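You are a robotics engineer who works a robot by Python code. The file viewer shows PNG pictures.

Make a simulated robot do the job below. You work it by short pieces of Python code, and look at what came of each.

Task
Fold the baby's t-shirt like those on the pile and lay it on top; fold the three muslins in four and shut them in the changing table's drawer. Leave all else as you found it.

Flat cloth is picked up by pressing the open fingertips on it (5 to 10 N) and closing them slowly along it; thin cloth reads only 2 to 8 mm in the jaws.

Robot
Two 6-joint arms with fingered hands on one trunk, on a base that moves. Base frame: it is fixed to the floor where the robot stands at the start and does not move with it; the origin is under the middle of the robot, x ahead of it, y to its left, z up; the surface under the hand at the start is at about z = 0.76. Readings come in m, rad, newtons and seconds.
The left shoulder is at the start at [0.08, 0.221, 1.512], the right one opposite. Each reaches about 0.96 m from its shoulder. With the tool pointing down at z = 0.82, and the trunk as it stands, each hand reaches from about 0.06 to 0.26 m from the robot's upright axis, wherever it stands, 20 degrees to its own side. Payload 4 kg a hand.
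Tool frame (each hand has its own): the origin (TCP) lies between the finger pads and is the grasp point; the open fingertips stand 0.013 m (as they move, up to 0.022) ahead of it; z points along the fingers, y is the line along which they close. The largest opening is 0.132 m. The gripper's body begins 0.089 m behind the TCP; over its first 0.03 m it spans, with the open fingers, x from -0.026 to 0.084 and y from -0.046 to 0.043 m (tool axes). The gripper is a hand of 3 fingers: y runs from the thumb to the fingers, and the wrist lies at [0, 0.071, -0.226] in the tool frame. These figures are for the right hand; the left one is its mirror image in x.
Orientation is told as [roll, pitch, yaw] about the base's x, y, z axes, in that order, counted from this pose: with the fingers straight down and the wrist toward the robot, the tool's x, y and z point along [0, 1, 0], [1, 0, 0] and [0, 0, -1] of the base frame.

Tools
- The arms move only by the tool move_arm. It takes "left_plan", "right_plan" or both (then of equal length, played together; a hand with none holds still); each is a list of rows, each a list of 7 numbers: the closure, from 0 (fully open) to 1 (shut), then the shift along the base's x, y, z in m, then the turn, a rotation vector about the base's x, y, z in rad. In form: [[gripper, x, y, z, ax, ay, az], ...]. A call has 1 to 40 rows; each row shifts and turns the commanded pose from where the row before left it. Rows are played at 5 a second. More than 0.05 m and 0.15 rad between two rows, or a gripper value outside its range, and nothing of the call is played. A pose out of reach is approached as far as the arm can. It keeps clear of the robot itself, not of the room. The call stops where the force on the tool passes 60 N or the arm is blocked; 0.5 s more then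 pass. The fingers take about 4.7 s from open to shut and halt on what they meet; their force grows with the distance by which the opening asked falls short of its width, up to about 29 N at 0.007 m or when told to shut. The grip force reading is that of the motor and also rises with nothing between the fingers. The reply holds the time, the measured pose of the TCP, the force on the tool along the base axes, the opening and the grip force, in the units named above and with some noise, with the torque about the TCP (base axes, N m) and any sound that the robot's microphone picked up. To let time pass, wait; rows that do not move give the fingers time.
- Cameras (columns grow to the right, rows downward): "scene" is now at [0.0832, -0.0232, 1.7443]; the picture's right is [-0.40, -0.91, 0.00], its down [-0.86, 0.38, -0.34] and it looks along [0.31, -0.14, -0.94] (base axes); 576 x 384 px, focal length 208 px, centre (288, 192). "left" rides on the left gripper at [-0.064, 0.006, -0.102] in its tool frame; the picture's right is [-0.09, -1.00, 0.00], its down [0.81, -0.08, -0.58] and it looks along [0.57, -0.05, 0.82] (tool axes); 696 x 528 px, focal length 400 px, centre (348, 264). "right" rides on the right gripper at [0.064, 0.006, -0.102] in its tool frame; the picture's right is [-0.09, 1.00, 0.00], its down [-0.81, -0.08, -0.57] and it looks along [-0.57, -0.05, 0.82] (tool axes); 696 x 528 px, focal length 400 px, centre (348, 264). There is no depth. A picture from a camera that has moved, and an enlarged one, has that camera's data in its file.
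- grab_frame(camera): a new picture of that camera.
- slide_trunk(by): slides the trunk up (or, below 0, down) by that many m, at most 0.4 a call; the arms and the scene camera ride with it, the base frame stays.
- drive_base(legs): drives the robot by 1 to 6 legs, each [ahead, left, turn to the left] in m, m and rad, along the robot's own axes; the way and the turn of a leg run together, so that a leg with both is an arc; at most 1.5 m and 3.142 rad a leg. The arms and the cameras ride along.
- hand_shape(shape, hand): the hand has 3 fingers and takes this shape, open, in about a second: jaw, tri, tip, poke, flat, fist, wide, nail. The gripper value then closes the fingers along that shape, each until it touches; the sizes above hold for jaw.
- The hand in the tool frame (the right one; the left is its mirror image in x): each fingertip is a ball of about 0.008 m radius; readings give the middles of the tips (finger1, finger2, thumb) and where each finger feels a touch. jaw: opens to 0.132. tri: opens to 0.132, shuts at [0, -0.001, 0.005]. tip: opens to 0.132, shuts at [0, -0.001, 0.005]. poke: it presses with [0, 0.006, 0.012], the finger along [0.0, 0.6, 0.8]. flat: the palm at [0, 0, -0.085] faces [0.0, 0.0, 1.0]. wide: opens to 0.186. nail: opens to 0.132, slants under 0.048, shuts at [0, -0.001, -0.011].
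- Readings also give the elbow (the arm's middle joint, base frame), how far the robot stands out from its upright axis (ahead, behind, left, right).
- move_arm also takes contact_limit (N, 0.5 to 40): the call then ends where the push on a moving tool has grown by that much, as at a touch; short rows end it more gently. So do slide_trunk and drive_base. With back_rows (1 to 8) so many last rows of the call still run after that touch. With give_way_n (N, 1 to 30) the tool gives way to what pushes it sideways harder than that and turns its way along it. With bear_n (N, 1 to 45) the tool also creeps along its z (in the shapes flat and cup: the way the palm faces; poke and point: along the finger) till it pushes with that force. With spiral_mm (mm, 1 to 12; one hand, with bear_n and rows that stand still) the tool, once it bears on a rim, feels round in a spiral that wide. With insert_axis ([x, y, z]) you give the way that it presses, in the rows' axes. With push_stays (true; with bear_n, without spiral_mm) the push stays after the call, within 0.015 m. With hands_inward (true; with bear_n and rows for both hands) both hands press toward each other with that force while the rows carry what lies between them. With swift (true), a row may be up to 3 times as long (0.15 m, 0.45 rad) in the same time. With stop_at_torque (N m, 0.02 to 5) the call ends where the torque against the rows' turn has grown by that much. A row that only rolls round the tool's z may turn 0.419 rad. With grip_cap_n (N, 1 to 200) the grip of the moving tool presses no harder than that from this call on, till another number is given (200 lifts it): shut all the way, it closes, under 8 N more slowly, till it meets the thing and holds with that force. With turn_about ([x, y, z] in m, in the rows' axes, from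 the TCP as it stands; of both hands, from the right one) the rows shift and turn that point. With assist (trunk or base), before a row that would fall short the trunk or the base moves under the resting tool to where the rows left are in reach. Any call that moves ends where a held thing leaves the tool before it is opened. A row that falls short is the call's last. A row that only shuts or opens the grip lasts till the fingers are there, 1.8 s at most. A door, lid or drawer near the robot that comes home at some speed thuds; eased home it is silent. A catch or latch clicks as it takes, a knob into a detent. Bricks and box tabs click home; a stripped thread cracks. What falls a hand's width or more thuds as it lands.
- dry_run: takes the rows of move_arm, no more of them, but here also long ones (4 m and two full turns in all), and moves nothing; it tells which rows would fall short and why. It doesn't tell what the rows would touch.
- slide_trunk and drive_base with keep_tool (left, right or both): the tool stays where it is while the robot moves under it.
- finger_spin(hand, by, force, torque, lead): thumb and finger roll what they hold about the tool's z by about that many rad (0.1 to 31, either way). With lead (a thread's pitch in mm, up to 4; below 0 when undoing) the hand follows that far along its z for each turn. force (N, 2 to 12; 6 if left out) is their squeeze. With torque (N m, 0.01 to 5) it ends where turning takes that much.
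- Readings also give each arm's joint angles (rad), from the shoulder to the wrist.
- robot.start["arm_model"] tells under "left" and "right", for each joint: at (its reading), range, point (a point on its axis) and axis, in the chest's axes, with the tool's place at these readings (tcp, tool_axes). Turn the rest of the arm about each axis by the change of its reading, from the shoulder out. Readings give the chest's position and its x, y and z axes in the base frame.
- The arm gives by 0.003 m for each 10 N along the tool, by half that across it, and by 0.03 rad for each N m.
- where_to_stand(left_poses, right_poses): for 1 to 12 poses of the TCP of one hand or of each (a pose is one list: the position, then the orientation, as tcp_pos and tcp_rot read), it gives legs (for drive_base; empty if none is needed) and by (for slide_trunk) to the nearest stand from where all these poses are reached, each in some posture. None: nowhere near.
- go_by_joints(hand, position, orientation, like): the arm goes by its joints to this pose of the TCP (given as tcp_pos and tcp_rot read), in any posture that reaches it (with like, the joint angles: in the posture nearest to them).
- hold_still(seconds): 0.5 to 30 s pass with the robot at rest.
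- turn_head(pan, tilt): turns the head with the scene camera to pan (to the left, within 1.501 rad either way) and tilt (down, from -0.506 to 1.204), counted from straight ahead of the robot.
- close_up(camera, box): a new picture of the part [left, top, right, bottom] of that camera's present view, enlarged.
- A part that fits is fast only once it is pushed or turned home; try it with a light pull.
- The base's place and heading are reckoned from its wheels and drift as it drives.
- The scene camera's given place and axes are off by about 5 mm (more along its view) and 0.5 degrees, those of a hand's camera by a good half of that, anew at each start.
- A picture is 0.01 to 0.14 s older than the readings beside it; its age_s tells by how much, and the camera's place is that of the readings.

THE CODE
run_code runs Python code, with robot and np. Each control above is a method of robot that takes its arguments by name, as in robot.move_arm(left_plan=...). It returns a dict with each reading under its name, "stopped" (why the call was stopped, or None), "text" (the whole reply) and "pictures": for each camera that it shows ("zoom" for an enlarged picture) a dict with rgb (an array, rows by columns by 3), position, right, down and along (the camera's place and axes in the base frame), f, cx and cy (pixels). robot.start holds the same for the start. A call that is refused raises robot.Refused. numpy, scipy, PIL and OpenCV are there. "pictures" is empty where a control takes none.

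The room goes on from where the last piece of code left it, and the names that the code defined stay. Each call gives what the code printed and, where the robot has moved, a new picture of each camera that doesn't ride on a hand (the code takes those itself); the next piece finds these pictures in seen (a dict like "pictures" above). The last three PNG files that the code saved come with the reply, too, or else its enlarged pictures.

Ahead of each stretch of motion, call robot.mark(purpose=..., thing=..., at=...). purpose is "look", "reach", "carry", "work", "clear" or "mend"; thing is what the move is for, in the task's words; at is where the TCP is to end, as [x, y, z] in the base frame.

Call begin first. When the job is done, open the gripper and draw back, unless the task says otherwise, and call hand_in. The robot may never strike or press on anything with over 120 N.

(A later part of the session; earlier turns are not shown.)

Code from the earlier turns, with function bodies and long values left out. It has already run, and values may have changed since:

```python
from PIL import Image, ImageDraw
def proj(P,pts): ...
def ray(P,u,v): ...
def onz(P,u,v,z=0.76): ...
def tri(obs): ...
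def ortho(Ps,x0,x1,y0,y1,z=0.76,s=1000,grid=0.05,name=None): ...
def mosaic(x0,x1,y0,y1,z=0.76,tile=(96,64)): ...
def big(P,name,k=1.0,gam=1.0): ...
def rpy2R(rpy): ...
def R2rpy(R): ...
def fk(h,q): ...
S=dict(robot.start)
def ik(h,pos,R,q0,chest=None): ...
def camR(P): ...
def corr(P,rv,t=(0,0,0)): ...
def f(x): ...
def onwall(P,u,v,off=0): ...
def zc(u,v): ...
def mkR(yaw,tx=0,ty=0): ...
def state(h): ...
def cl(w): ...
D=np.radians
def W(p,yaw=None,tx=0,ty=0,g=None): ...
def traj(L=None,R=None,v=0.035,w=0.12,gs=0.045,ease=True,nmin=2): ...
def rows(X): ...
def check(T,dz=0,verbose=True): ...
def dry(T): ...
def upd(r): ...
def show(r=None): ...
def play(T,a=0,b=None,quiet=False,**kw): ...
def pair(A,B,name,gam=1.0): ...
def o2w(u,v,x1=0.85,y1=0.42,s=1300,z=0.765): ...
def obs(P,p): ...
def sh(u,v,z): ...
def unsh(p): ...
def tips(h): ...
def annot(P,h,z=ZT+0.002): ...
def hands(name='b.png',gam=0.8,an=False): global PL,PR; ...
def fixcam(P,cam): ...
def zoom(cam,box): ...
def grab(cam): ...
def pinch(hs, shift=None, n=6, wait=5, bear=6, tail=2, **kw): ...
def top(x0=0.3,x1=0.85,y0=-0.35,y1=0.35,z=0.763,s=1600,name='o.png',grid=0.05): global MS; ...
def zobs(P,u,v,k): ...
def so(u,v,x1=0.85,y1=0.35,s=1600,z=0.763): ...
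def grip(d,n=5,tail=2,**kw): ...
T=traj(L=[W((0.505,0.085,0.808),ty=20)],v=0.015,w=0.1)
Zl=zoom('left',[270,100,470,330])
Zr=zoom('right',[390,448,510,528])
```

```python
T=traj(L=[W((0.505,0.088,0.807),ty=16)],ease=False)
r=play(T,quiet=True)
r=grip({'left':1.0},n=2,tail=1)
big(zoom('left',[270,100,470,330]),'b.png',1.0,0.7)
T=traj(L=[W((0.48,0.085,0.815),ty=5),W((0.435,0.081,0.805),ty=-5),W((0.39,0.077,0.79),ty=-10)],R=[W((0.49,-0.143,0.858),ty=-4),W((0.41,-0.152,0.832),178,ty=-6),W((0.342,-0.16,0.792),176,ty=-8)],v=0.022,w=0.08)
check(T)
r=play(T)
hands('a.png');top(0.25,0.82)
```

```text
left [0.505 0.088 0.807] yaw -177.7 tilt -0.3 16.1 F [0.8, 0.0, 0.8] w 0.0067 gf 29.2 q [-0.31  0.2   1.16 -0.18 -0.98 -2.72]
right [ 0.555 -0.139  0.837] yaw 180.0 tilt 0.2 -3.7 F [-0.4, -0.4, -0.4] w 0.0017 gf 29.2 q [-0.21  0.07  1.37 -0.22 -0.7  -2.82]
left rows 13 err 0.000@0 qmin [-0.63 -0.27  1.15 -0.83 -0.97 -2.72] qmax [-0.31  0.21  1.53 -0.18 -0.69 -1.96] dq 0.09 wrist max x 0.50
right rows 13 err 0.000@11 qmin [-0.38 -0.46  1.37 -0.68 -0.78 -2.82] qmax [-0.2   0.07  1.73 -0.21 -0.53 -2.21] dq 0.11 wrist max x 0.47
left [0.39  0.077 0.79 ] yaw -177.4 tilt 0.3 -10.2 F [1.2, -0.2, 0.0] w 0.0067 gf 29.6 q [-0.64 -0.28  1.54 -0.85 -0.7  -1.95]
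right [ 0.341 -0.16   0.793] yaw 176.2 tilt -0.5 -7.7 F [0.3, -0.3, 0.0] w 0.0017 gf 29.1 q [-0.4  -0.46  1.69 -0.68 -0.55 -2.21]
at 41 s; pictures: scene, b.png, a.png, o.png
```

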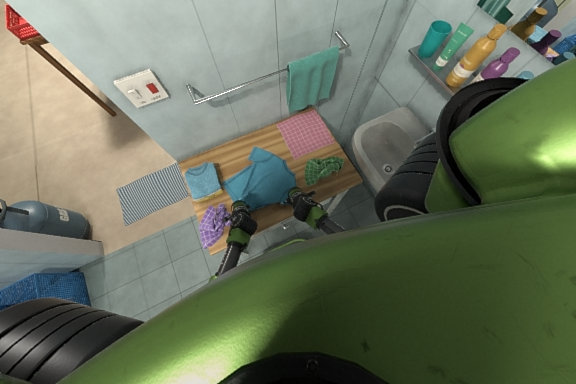

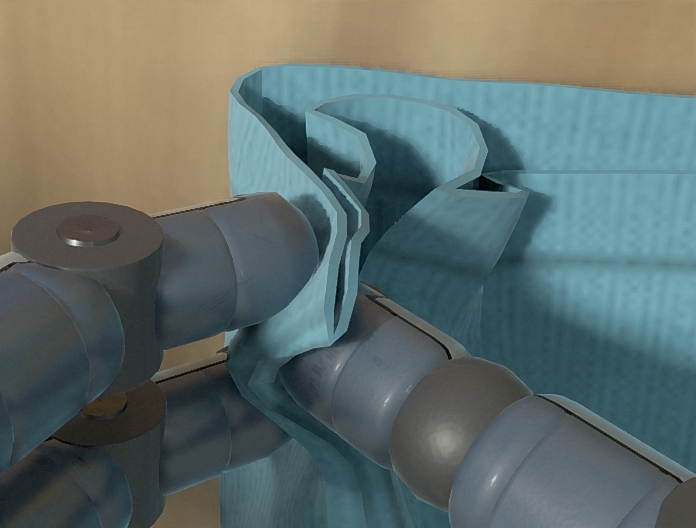

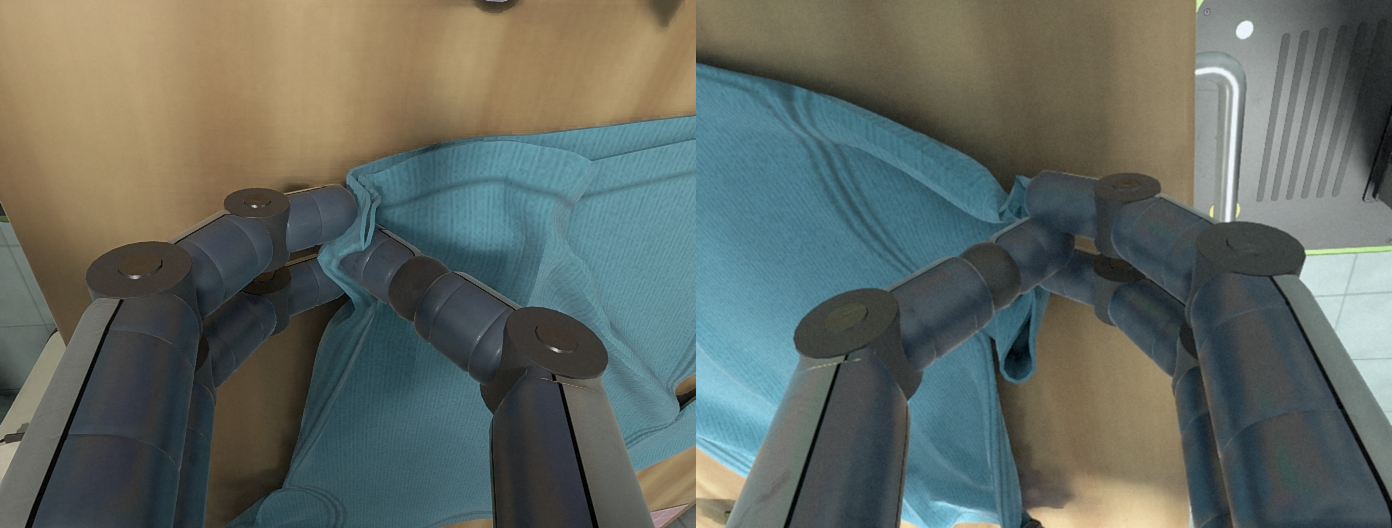

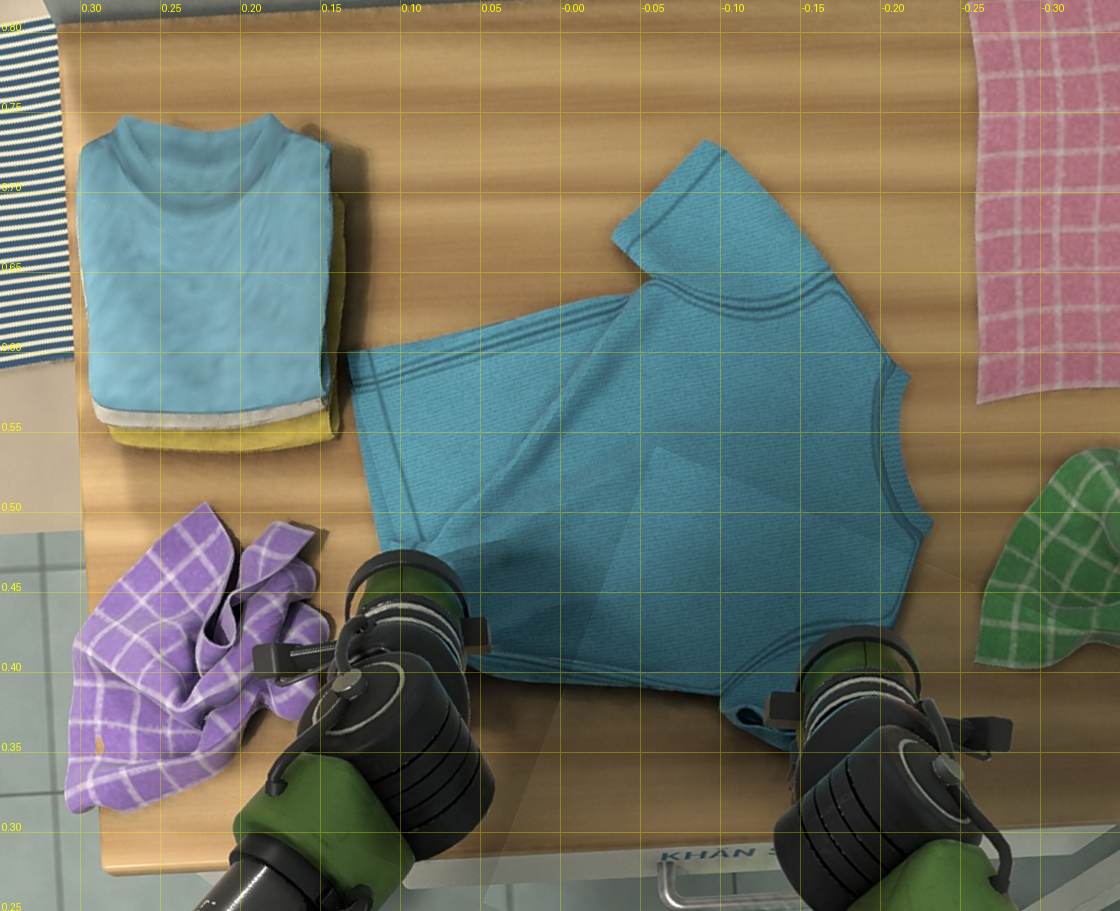

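```python
SO=np.array([0.487,0.116]);SA=D(8.9)
print(unsh(S['left_tcp_pos']),unsh(S['right_tcp_pos']))
T=traj(L=[W(sh(-0.09,0.023,0.796),-175,ty=2),W(sh(-0.07,0.023,0.798),-173,ty=16),W(sh(-0.05,0.023,0.791),-172,ty=30)],
       R=[W(sh(-0.15,0.25,0.835),176,ty=2),W(sh(-0.07,0.25,0.858),175,ty=14),W(sh(0.02,0.25,0.808),174,ty=26)],v=0.022,w=0.08)
check(T)
robot.mark(purpose='work',thing="baby's t-shirt",at=list(sh(-0.05,0.023,0.791)))
r=play(T)
def overlay(P,lines,col=(255,0,0)):
    I=Image.fromarray(P['rgb'].copy());d=ImageDraw.Draw(I)
    for ln in lines:
        pts=np.concatenate([np.linspace(a,b,20) for a,b in zip(ln[:-1],ln[1:])]);uv,z=proj(P,pts)
        d.line([tuple(p) for p,zz in zip(uv,z) if zz>0.02],fill=col,width=1)
    Q=dict(P);Q['rgb']=np.array(I);return Q
def guide(): return [[sh(u,-0.02,0.764),sh(u,0.37,0.764)] for u in (-0.073,0,0.073)]
pair(overlay(grab('left'),guide()),overlay(grab('right'),guide()),'a.png',0.8)
MS=mosaic(0.3,0.8,-0.3,0.2);ortho([overlay(P,guide()) for P in MS],0.3,0.8,-0.3,0.2,z=0.764,s=1800,name='o.png')
```

```text
[-0.102  0.023] [-0.187  0.25 ]
left rows 14 err 0.000@12 qmin [-0.64 -0.27  1.05 -0.84 -1.16 -2.64] qmax [-0.34  0.23  1.54 -0.15 -0.7  -1.95] dq 0.12 wrist max x 0.49
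right rows 14 err 0.000@11 qmin [-0.39 -0.46  0.74 -0.68 -1.16 -2.81] qmax [-0.2   0.47  1.77 -0.13 -0.55 -2.22] dq 0.18 wrist max x 0.58
left [0.442 0.086 0.79 ] yaw -172.2 tilt -0.3 30.2 F [0.2, 0.0, 1.3] w 0.0067 gf 29.0 q [-0.34  0.22  1.06 -0.15 -1.16 -2.64]
right [ 0.547 -0.128  0.807] yaw 174.1 tilt 0.2 25.6 F [0.1, 0.0, -0.1] w 0.0014 gf 28.9 q [-0.2   0.46  0.77 -0.13 -1.   -2.8 ]
at 44 s; pictures: scene, a.png, o.png
```

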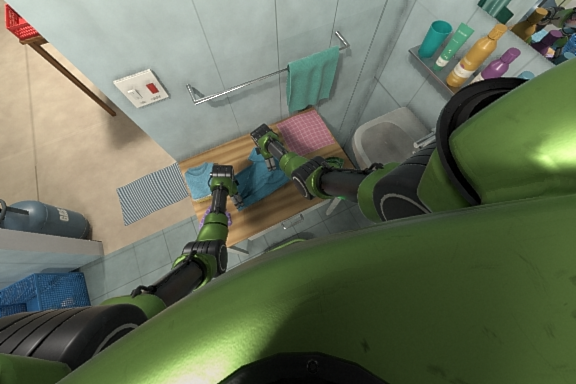

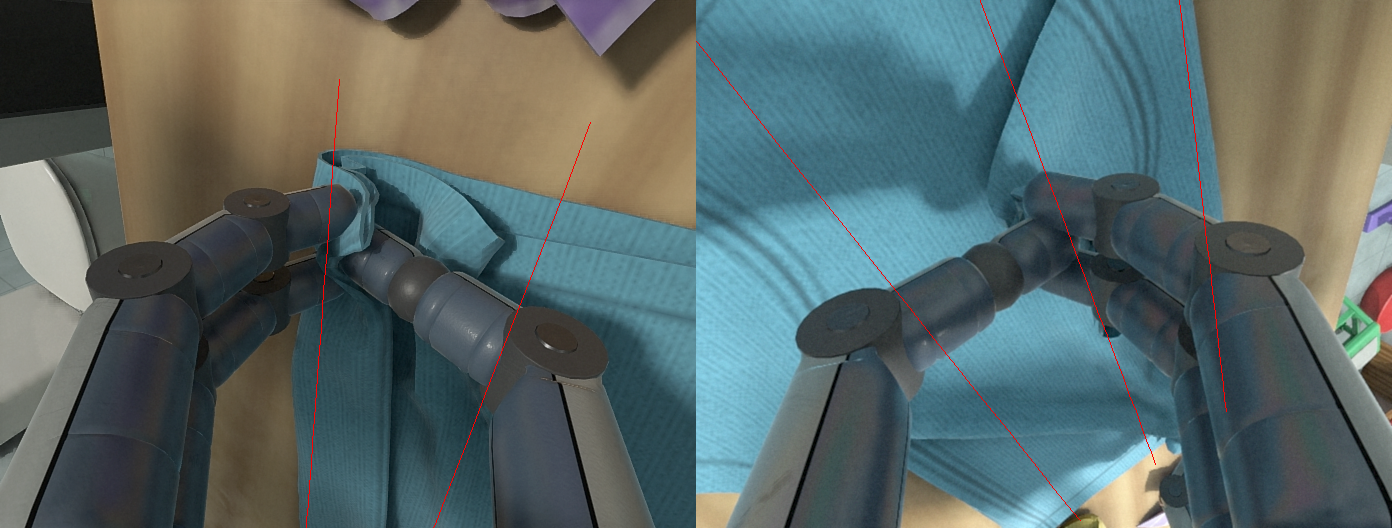

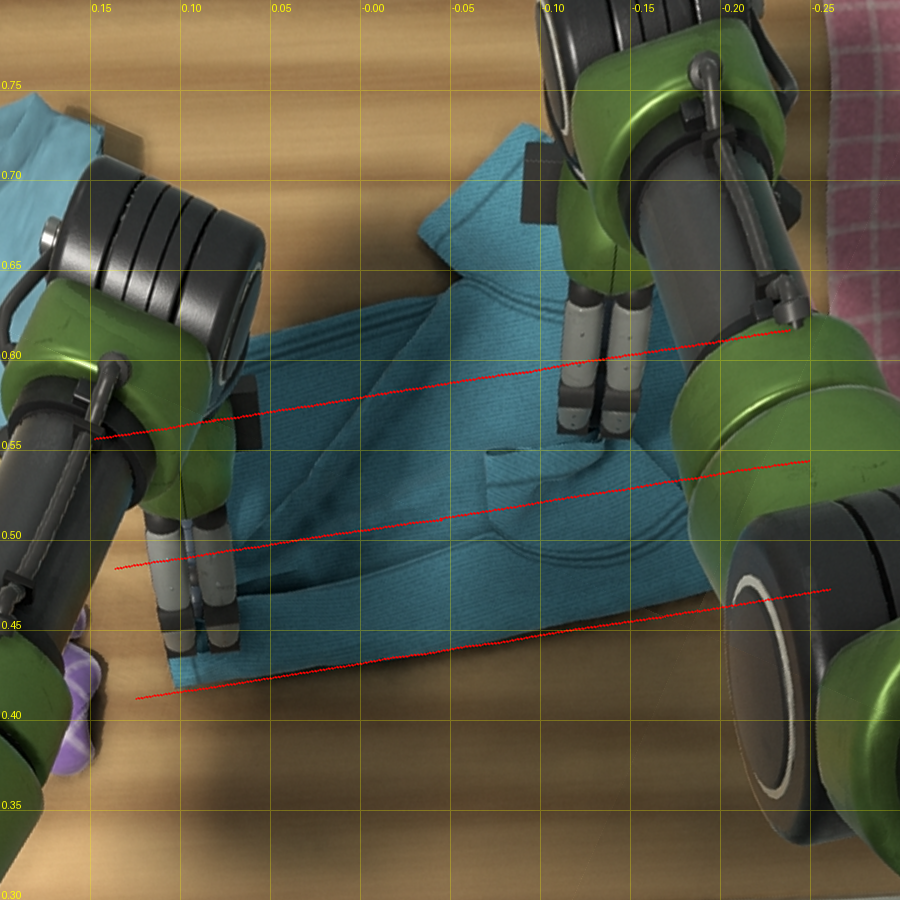

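```python
T=traj(L=[W(sh(-0.043,0.023,0.788),-172,ty=33)],R=[W(sh(0.031,0.25,0.790),174,ty=26)],v=0.01,w=0.08)
r=play(T,quiet=True)
r=grip({'left':cl(0.014),'right':cl(0.014)},n=1,tail=0)
T=traj(L=[W(sh(-0.025,0.023,0.795),-172,ty=22,g=cl(0.016)),W(sh(0.02,0.025,0.815),-172,ty=6,g=cl(0.022)),W(sh(0.07,0.028,0.83),-171,ty=0,g=cl(0.031))],
       R=[W(sh(0.05,0.25,0.795),174,ty=16,g=cl(0.016)),W(sh(0.09,0.25,0.815),172,ty=4,g=cl(0.022)),W(sh(0.13,0.25,0.84),168,ty=0,g=cl(0.031))],v=0.02,w=0.1)
check(T)
robot.mark(purpose='clear',thing="baby's t-shirt",at=list(sh(0.07,0.028,0.83)))
r=play(T)
pair(overlay(grab('left'),guide()),overlay(grab('right'),guide()),'a.png',0.8)
MS=mosaic(0.3,0.8,-0.3,0.2);ortho([overlay(P,guide()) for P in MS],0.3,0.8,-0.3,0.2,z=0.764,s=1800,name='o.png')
```

```text
left [0.448 0.087 0.788] yaw -172.0 tilt 0.2 32.8 F [0.3, 0.2, 1.2] w 0.0145 gf 0.0 q [-0.32  0.29  0.96 -0.14 -1.16 -2.66]
right [ 0.556 -0.126  0.79 ] yaw 173.9 tilt -0.2 26.1 F [-0.2, -0.2, 0.2] w 0.0136 gf 0.1 q [-0.2   0.58  0.51 -0.15 -0.87 -2.77]
left rows 10 err 0.000@0 qmin [-0.34  0.11  0.94 -0.41 -1.15 -2.65] qmax [-0.31  0.29  1.29 -0.14 -0.81 -2.48] dq 0.08 wrist max x 0.51
right rows 10 err 0.000@4 qmin [-0.24  0.38  0.47 -0.44 -0.86 -2.77] qmax [-0.2   0.59  0.9  -0.15 -0.7  -2.44] dq 0.11 wrist max x 0.59
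left [0.56  0.099 0.83 ] yaw -170.7 tilt -0.2 0.3 F [0.6, -0.4, -0.1] w 0.0299 gf 0.1 q [-0.31  0.17  1.25 -0.41 -0.82 -2.48]
right [ 0.654 -0.111  0.84 ] yaw 167.9 tilt 0.3 -0.2 F [-0.9, -0.1, -0.6] w 0.0293 gf 0.0 q [-0.24  0.45  0.87 -0.44 -0.71 -2.44]
at 49 s; pictures: scene, a.png, o.png
```

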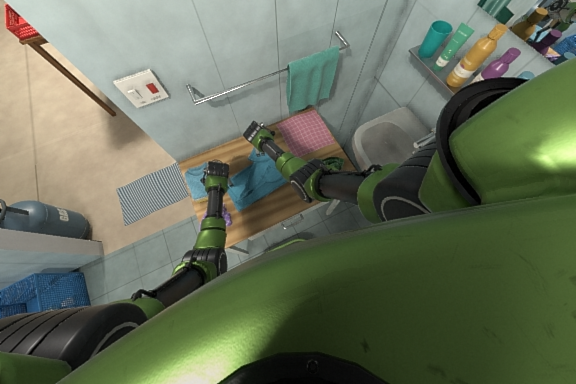

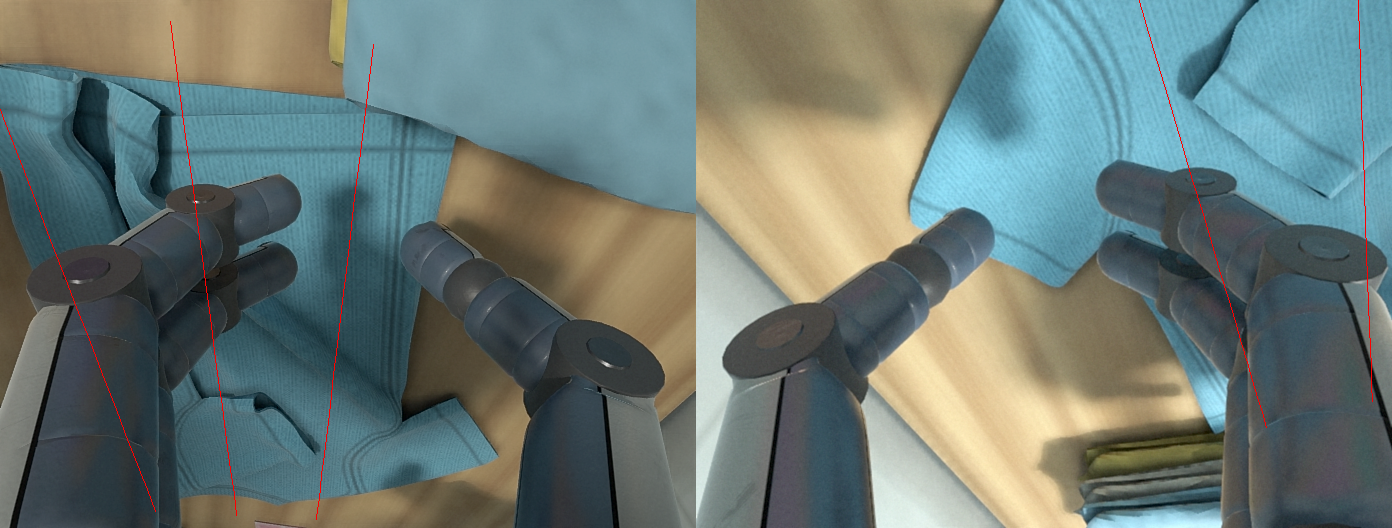

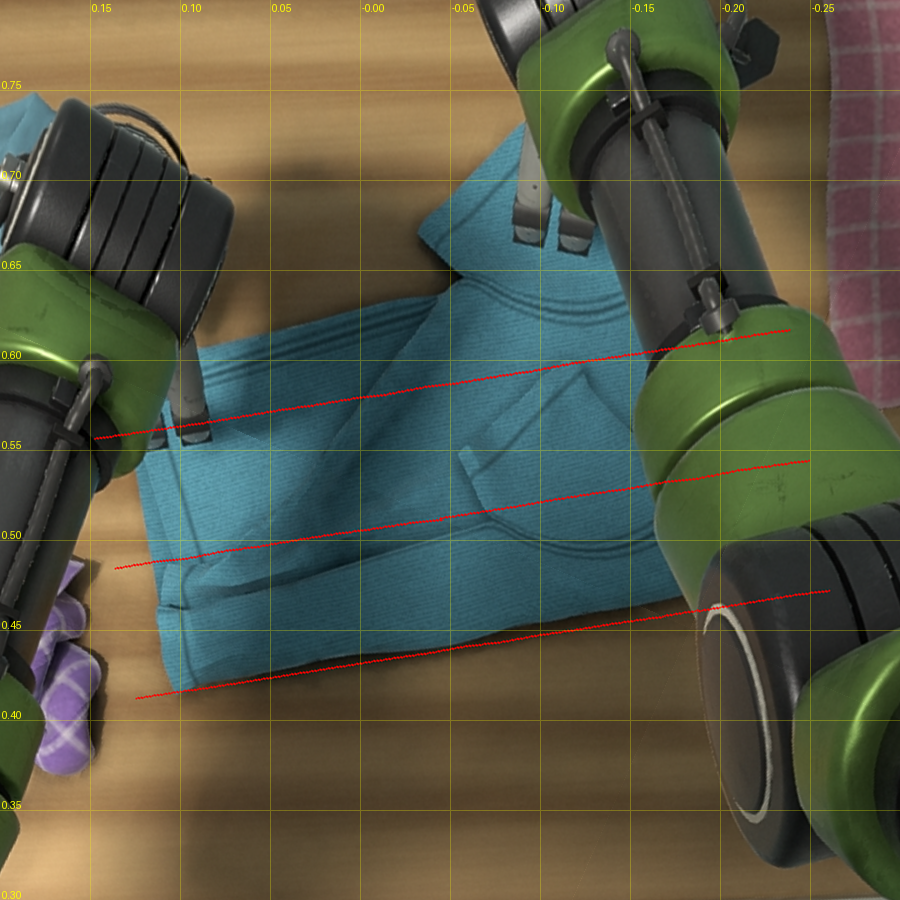

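```python
PL=grab('left');PR=grab('right')
ortho([PL],0.42,0.76,-0.2,0.16,z=0.764,s=2400,name='ol.png',grid=0.02)
ortho([PR],0.52,0.78,-0.22,0.16,z=0.764,s=2400,name='or.png',grid=0.02)
print(tri([(PL,497,455),(PR,213,222)]))
for p in [onz(PL,456,137,0.764),onz(PL,437,235,0.764),onz(PR,213,222,0.764)]: print(p,unsh(p))
for dz in (-0.1,-0.16):
  T=traj(L=[W(sh(0.098,0.035,0.775),-171),W(sh(0.075,0.035,0.797),-171,ty=-15),W(sh(0.05,0.035,0.788),-171,ty=-30)],
       R=[W((0.71,-0.091,0.775),180),W(sh(0.07,0.243,0.86),178,ty=-14),W(sh(-0.03,0.243,0.79),176,ty=-28)],v=0.022,w=0.08)
  check(T,dz)
```

```text
(array([ 0.73 , -0.097,  0.763]), [np.float64(0.0016213374628597378), np.float64(0.001621337462859833)])
[0.599 0.123 0.764] [0.112 0.01 ]
[0.609 0.077 0.764] [0.115 0.057]
[ 0.731 -0.096  0.764] [0.208 0.247]
left rows 19 err 0.000@0 qmin [-0.46 -0.13  1.3  -1.14 -1.1  -2.61] qmax [-0.3   0.22  1.58 -0.33 -0.59 -1.77] dq 0.12 wrist max x 0.52
right rows 19 err 0.000@15 qmin [-0.37 -0.28  0.62 -0.98 -1.02 -2.79] qmax [-0.23  0.65  1.79 -0.24 -0.47 -2.02] dq 0.20 wrist max x 0.64
left rows 19 err 0.000@6 qmin [-0.46 -0.16  1.49 -0.94 -1.26 -2.67] qmax [-0.3   0.21  1.77 -0.31 -0.68 -2.03] dq 0.09 wrist max x 0.52
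right rows 19 err 0.000@2 qmin [-0.37 -0.31  0.95 -0.75 -1.18 -2.84] qmax [-0.23  0.57  1.96 -0.2  -0.59 -2.27] dq 0.17 wrist max x 0.64
at 49 s; pictures: ol.png, or.png
```

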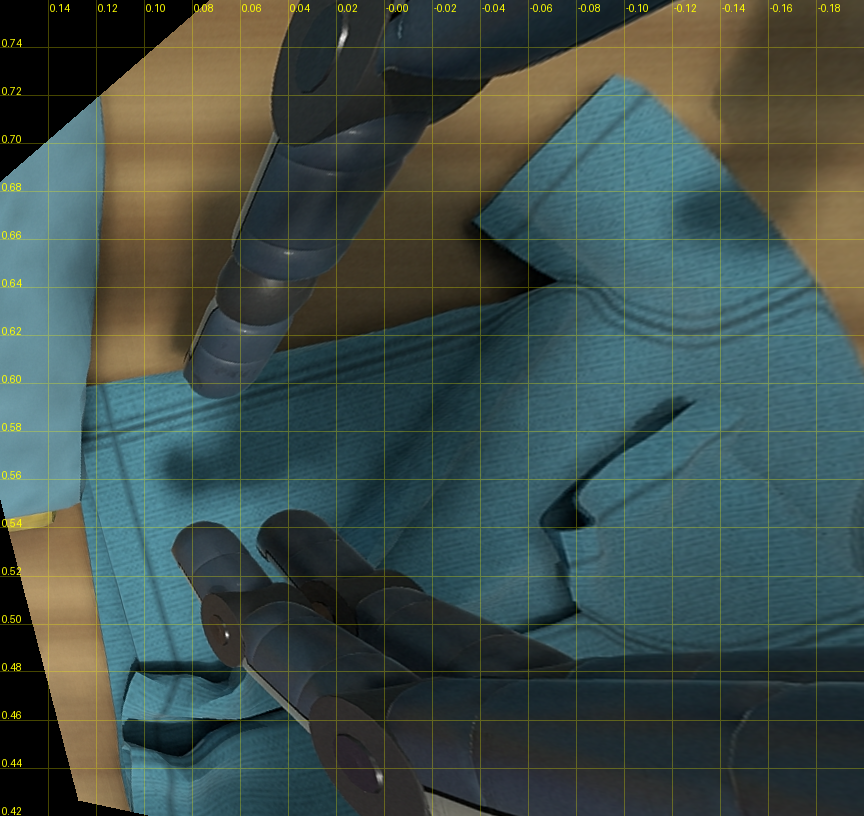

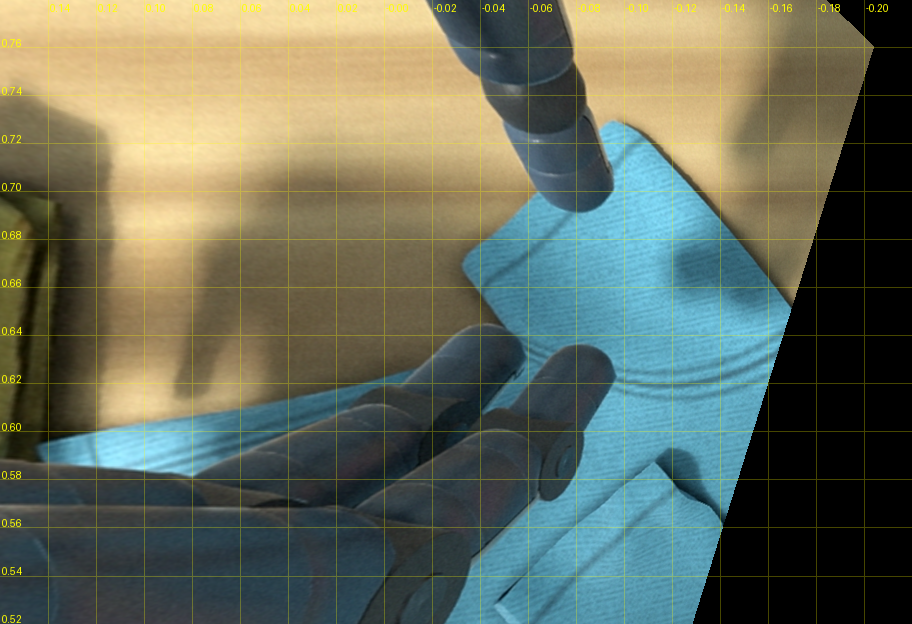

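```python
robot.mark(purpose='reach',thing="baby's t-shirt",at=[0.708,-0.098,0.786])
r=robot.slide_trunk(by=-0.13,keep_tool='both');upd(r);show(r)
# thumb 3 mm outside the hem edge, 2 mm inside the sleeve tip
T=traj(L=[W(sh(0.114+0.002-0.021,0.031,0.786),-170,g=cl(0.025))],R=[W((0.70,-0.10,0.81),178,g=cl(0.027)),W((0.727-0.022,-0.099,0.786),180,g=cl(0.027))],v=0.02,w=0.1)
check(T)
r=play(T)
hands('a.png',an=True);print(tips('left'),tips('right'))
```

```text
left [0.56  0.099 0.831] yaw -170.7 tilt -0.0 0.3 F [0.9, -0.1, 0.4] w 0.0299 gf 0.0 q [-0.31  0.14  1.66 -0.32 -1.18 -2.64]
right [ 0.654 -0.111  0.84 ] yaw 167.9 tilt 0.2 -0.2 F [-0.1, 0.2, 0.3] w 0.0293 gf 0.1 q [-0.24  0.38  1.36 -0.32 -1.11 -2.64]
left rows 7 err 0.000@7 qmin [-0.31  0.14  1.45 -0.35 -1.18 -2.64] qmax [-0.3   0.2   1.65 -0.32 -1.04 -2.59] dq 0.04 wrist max x 0.52
right rows 7 err 0.000@5 qmin [-0.24  0.38  0.91 -0.32 -1.1  -2.84] qmax [-0.22  0.56  1.35 -0.19 -0.79 -2.64] dq 0.09 wrist max x 0.63
left [0.586 0.1   0.785] yaw -170.2 tilt -0.3 -0.0 F [0.1, 0.1, 0.1] w 0.0264 gf 0.1 q [-0.3   0.19  1.46 -0.34 -1.03 -2.59]
right [ 0.705 -0.099  0.786] yaw 179.9 tilt -0.2 0.1 F [-0.7, -0.9, 0.7] w 0.0267 gf 0.1 q [-0.22  0.56  0.92 -0.2  -0.8  -2.83]
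[[0.562 0.108 0.781]
 [0.567 0.085 0.78 ]
 [0.608 0.104 0.781]] [[ 0.683 -0.111  0.781]
 [ 0.684 -0.087  0.781]
 [ 0.728 -0.099  0.782]]
at 54 s; pictures: scene, a.png
```

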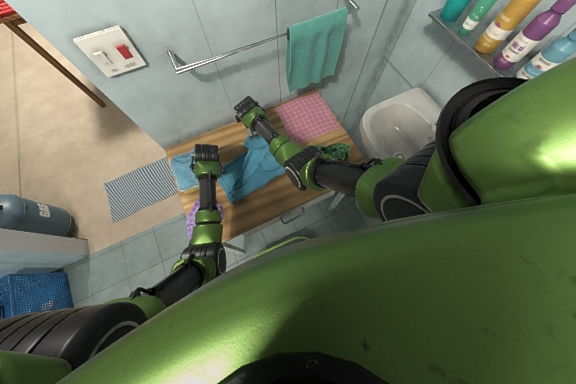

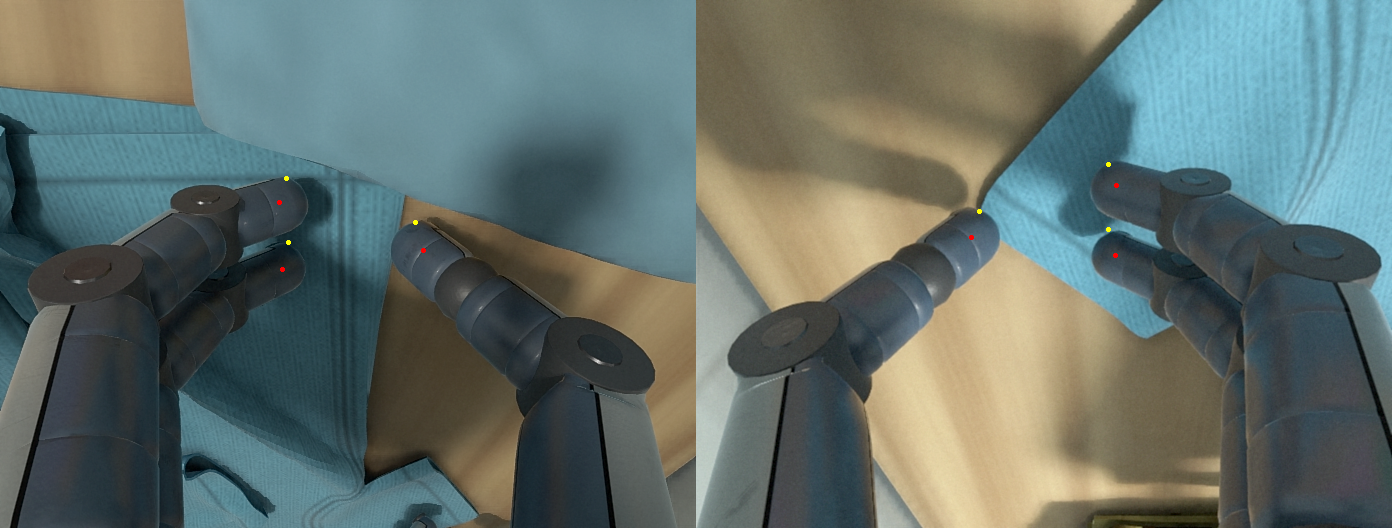

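```python
r=pinch(['left','right'],shift={'left':(-0.013,-0.002),'right':(-0.013,0)},n=7,wait=6,tail=1)
hands('a.png')
print(unsh(S['left_tcp_pos']),unsh(S['right_tcp_pos']))
ul,vl=unsh(S['left_tcp_pos']);ur,vr=unsh(S['right_tcp_pos'])
T=traj(L=[W(sh(ul,vl,0.782)),W(sh(0.074,vl,0.792),ty=-8)],R=[W(sh(ur-0.004,vr,0.79)),W(sh(0.145,vr,0.825),ty=-6)],v=0.015,w=0.08)
robot.mark(purpose='work',thing="baby's t-shirt",at=list(sh(0.05,vl,0.788)))
r=play(T)
pair(overlay(grab('left'),guide()),overlay(grab('right'),guide()),'b.png',0.8)
```

```text
left [0.573 0.097 0.773] yaw -170.2 tilt -0.4 -0.2 F [2.7, 0.0, 5.8] w 0.0099 gf 29.1 q [-0.31  0.16  1.46 -0.35 -1.   -2.56]
right [ 0.693 -0.099  0.772] yaw 179.9 tilt -0.1 -0.2 F [2.2, -0.5, 6.8] w 0.0104 gf 29.2 q [-0.22  0.52  0.94 -0.21 -0.78 -2.82]
[0.082 0.032] [0.17  0.244]
left [0.565 0.096 0.789] yaw -170.2 tilt 0.4 -7.7 F [0.7, -0.5, -0.4] w 0.007 gf 28.9 q [-0.35  0.07  1.59 -0.45 -0.94 -2.49]
right [ 0.667 -0.102  0.822] yaw 180.0 tilt 0.0 -5.6 F [0.0, -0.4, -0.5] w 0.0101 gf 28.5 q [-0.24  0.35  1.33 -0.22 -0.9  -2.84]
at 59 s; pictures: scene, a.png, b.png
```

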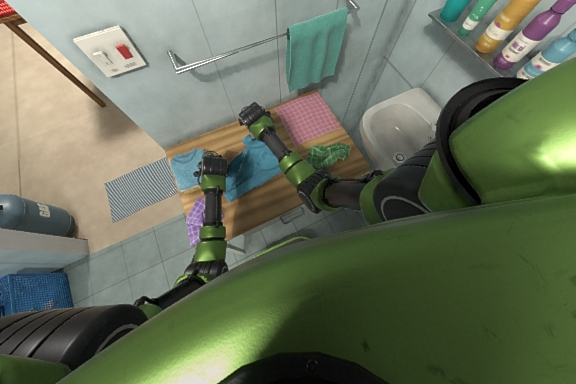

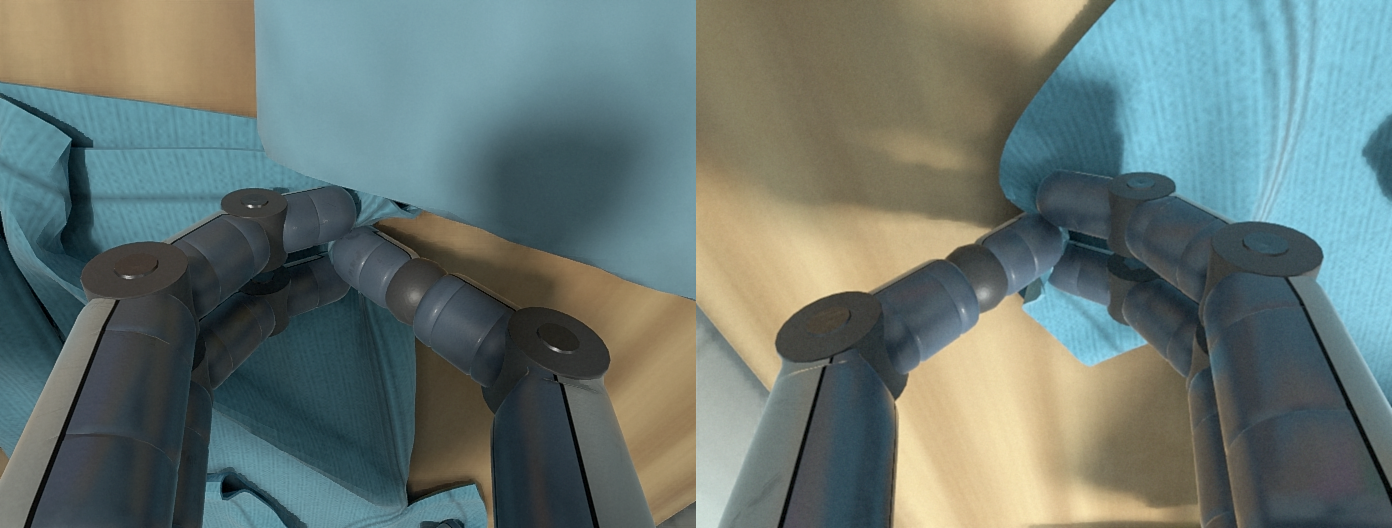

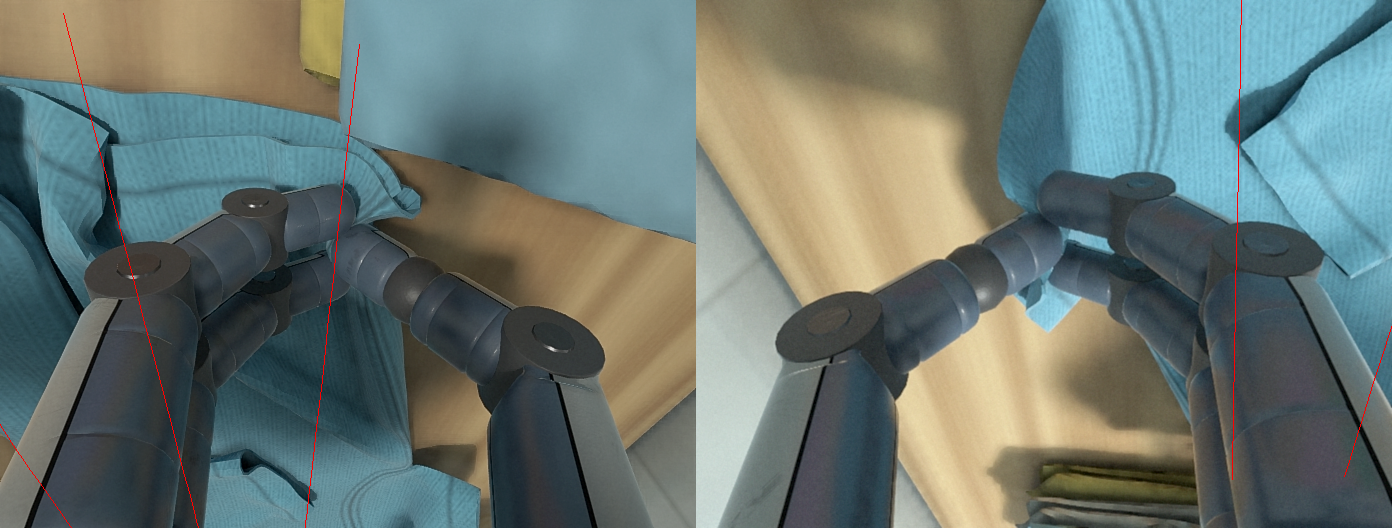

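```python
T=traj(L=[W(sh(0.06,vl,0.795),ty=-20),W(sh(0.045,vl,0.791),ty=-32)],R=[W(sh(0.075,vr,0.85),182,ty=-18),W(sh(-0.005,vr,0.812),184,ty=-30)],v=0.02,w=0.08)
check(T)
r=play(T)
pair(overlay(grab('left'),guide()),overlay(grab('right'),guide()),'b.png',0.8)
MS=mosaic(0.3,0.8,-0.3,0.2);ortho([overlay(P,guide()) for P in MS],0.3,0.8,-0.3,0.2,z=0.764,s=1800,name='o.png')
```

```text
left rows 11 err 0.000@0 qmin [-0.47 -0.17  1.58 -1.11 -0.94 -2.49] qmax [-0.35  0.07  1.69 -0.45 -0.63 -1.82] dq 0.09 wrist max x 0.47
right rows 11 err 0.000@7 qmin [-0.33 -0.26  1.32 -0.64 -0.9  -2.85] qmax [-0.23  0.35  1.85 -0.21 -0.44 -2.49] dq 0.11 wrist max x 0.57
left [0.536 0.092 0.791] yaw -170.0 tilt 0.1 -32.2 F [1.2, -1.1, -0.3] w 0.0067 gf 28.8 q [-0.48 -0.18  1.68 -1.12 -0.63 -1.81]
right [ 0.519 -0.125  0.813] yaw 184.2 tilt 0.3 -29.9 F [-0.6, -0.8, 0.2] w 0.0099 gf 28.9 q [-0.32 -0.27  1.84 -0.63 -0.44 -2.5 ]
at 63 s; pictures: scene, b.png, o.png
```

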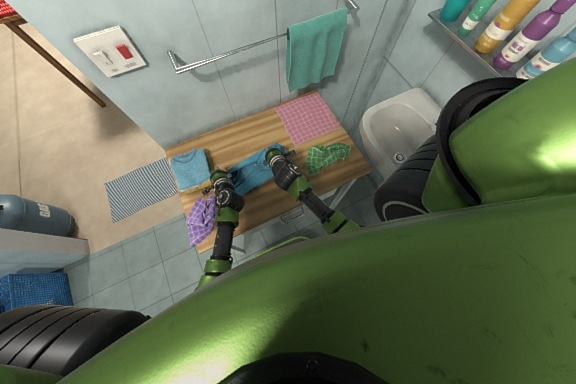

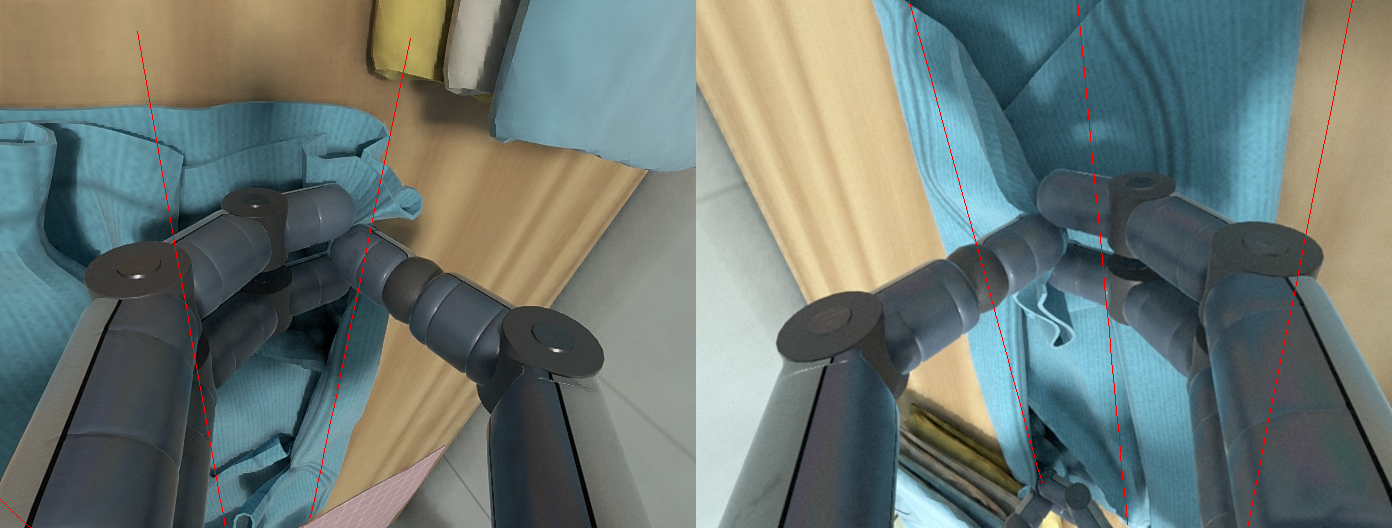

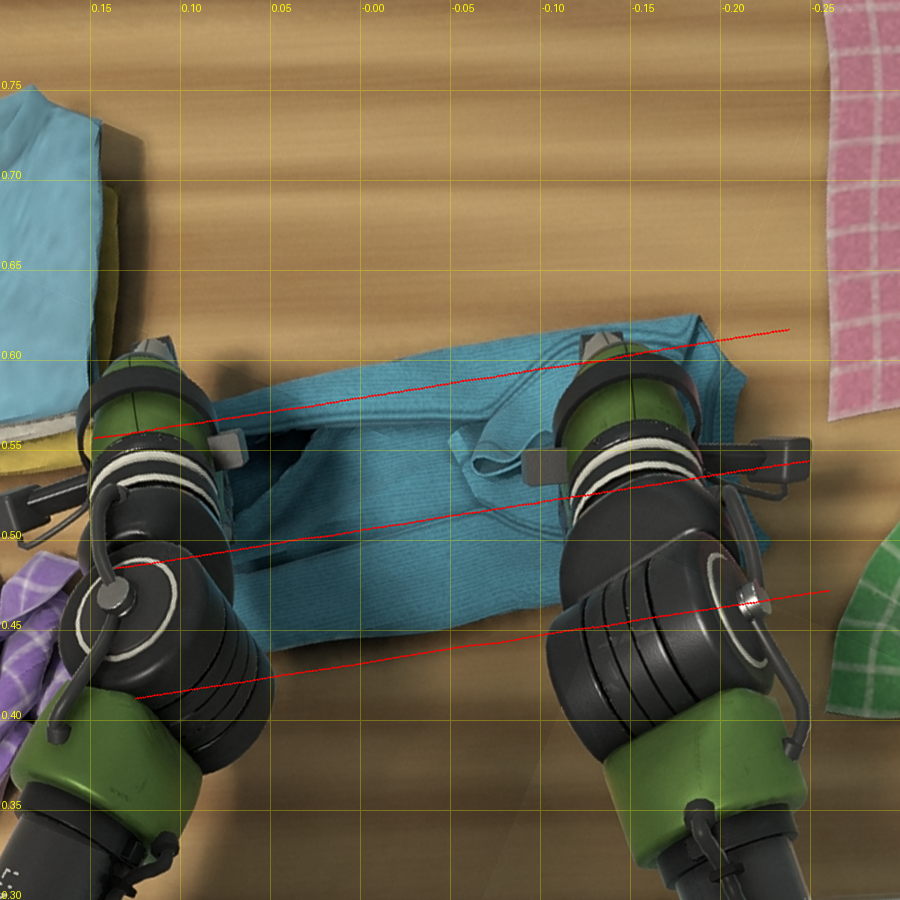

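```python
T=traj(L=[W(sh(0.043,vl,0.790),ty=-32)],R=[W(sh(-0.018,vr,0.795),184,ty=-32)],v=0.01,w=0.08)
r=play(T,quiet=True)
r=grip({'left':cl(0.016),'right':cl(0.018)},n=1,tail=0)
T=traj(L=[W(sh(0.03,vl,0.797),ty=-26,g=cl(0.018)),W(sh(0.0,vl,0.815),ty=-15,g=cl(0.025)),W(sh(-0.03,vl+0.01,0.85),-165,ty=-5,g=cl(0.035))],
       R=[W(sh(-0.033,vr,0.80),184,ty=-26,g=cl(0.02)),W(sh(-0.06,vr+0.005,0.817),180,ty=-15,g=cl(0.025)),W(sh(-0.08,vr+0.04,0.85),165,ty=-5,g=cl(0.035))],v=0.02,w=0.1)
check(T)
robot.mark(purpose='clear',thing="baby's t-shirt",at=list(sh(-0.03,vl+0.01,0.85)))
r=play(T)
pair(overlay(grab('left'),guide()),overlay(grab('right'),guide()),'b.png',0.8)
MS=mosaic(0.3,0.8,-0.3,0.2);ortho([overlay(P,guide()) for P in MS],0.3,0.8,-0.3,0.2,z=0.764,s=1800,name='o.png')
```

```text
left [0.534 0.092 0.79 ] yaw -170.0 tilt 0.1 -32.2 F [0.9, -0.7, -0.4] w 0.0159 gf 0.0 q [-0.48 -0.18  1.68 -1.13 -0.63 -1.8 ]
right [ 0.507 -0.128  0.795] yaw 183.9 tilt -0.1 -31.9 F [-0.9, -0.5, 1.0] w 0.02 gf 0.0 q [-0.34 -0.3   1.8  -0.86 -0.38 -2.26]
left rows 9 err 0.000@3 qmin [-0.52 -0.17  1.67 -1.13 -1.28 -2.37] qmax [-0.47 -0.09  1.96 -0.53 -0.63 -1.8 ] dq 0.15 wrist max x 0.38
right rows 9 err 0.000@5 qmin [-0.34 -0.31  1.79 -0.85 -1.15 -2.72] qmax [-0.21 -0.23  2.08 -0.32 -0.38 -2.28] dq 0.16 wrist max x 0.36
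left [0.464 0.069 0.85 ] yaw -165.4 tilt -0.1 -5.0 F [0.5, 0.2, -0.4] w 0.0342 gf 0.1 q [-0.52 -0.1   1.96 -0.52 -1.28 -2.36]
right [ 0.452 -0.177  0.851] yaw 165.1 tilt -0.2 -5.4 F [-0.2, 0.0, -0.2] w 0.0354 gf 0.0 q [-0.22 -0.23  2.09 -0.35 -1.14 -2.63]
at 67 s; pictures: scene, b.png, o.png
```

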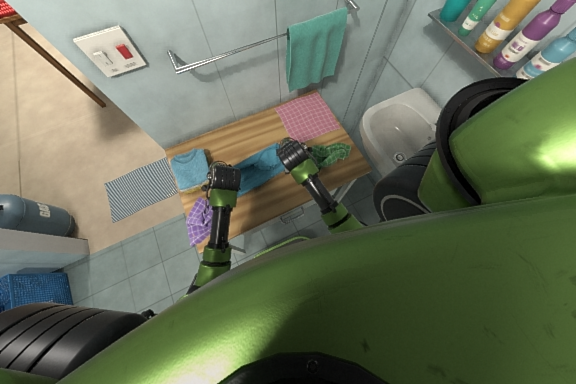

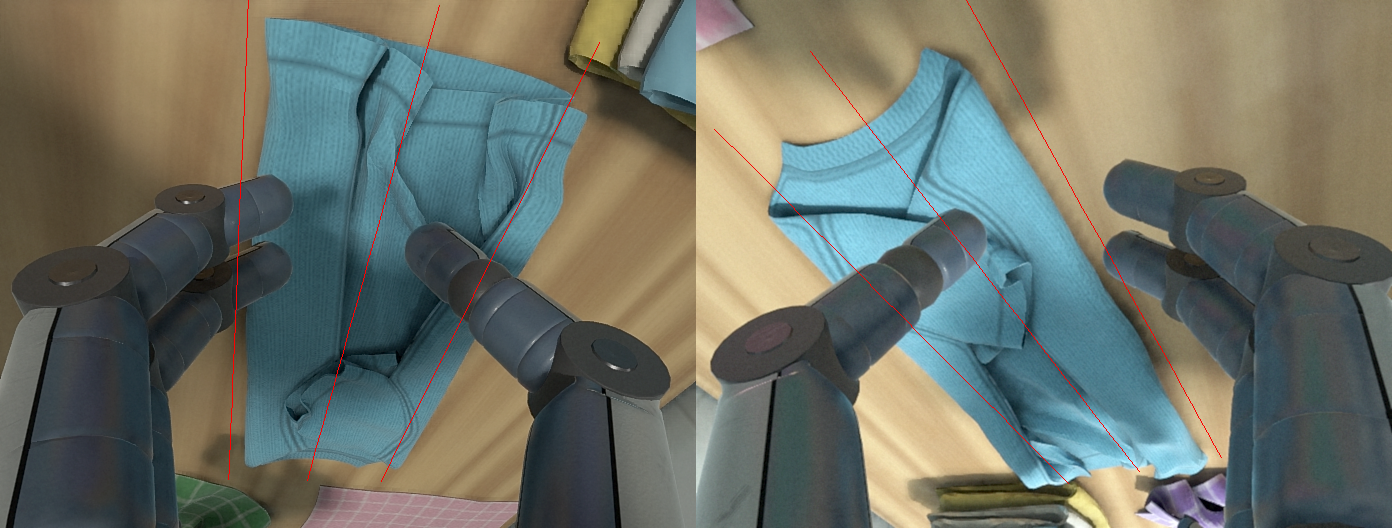

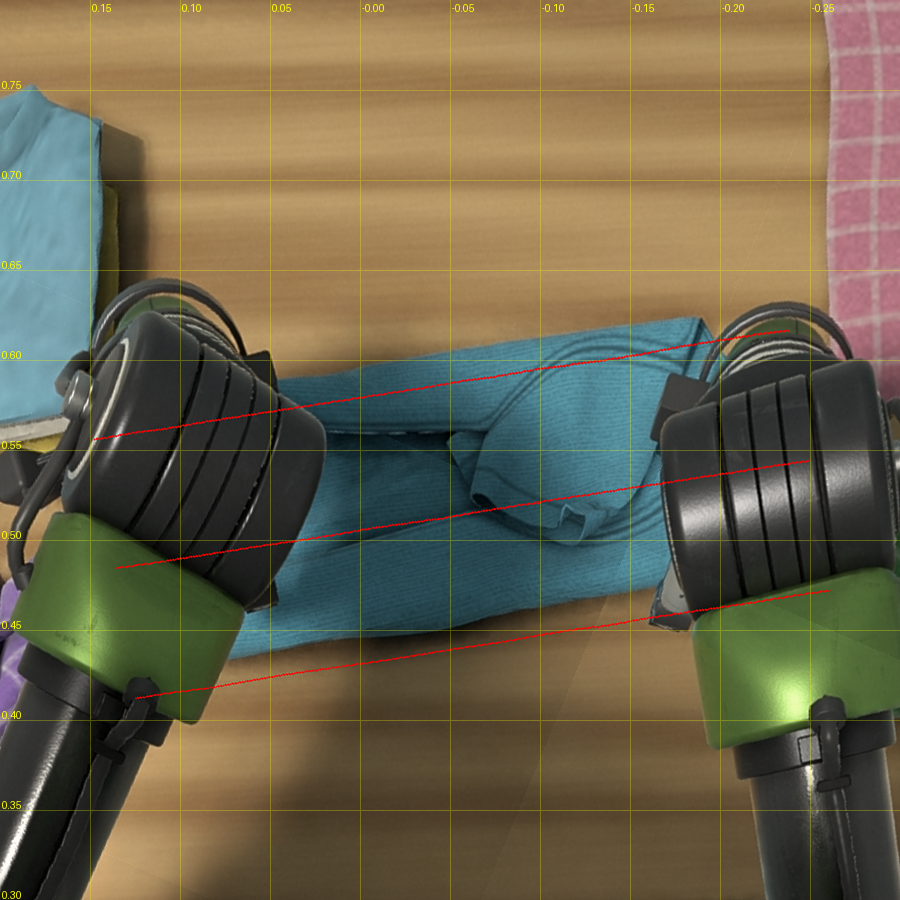

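```python
PL=grab('left');PR=grab('right')
ortho([PL],0.40,0.66,-0.26,0.16,z=0.765,s=2600,name='ol.png',grid=0.02)
ortho([PR],0.40,0.66,-0.26,0.16,z=0.765,s=2600,name='or.png',grid=0.02)
big(zoom('left',[400,50,620,280]),'b.png',1.4,0.7)
```

```text
at 67 s; pictures: ol.png, or.png, b.png
```

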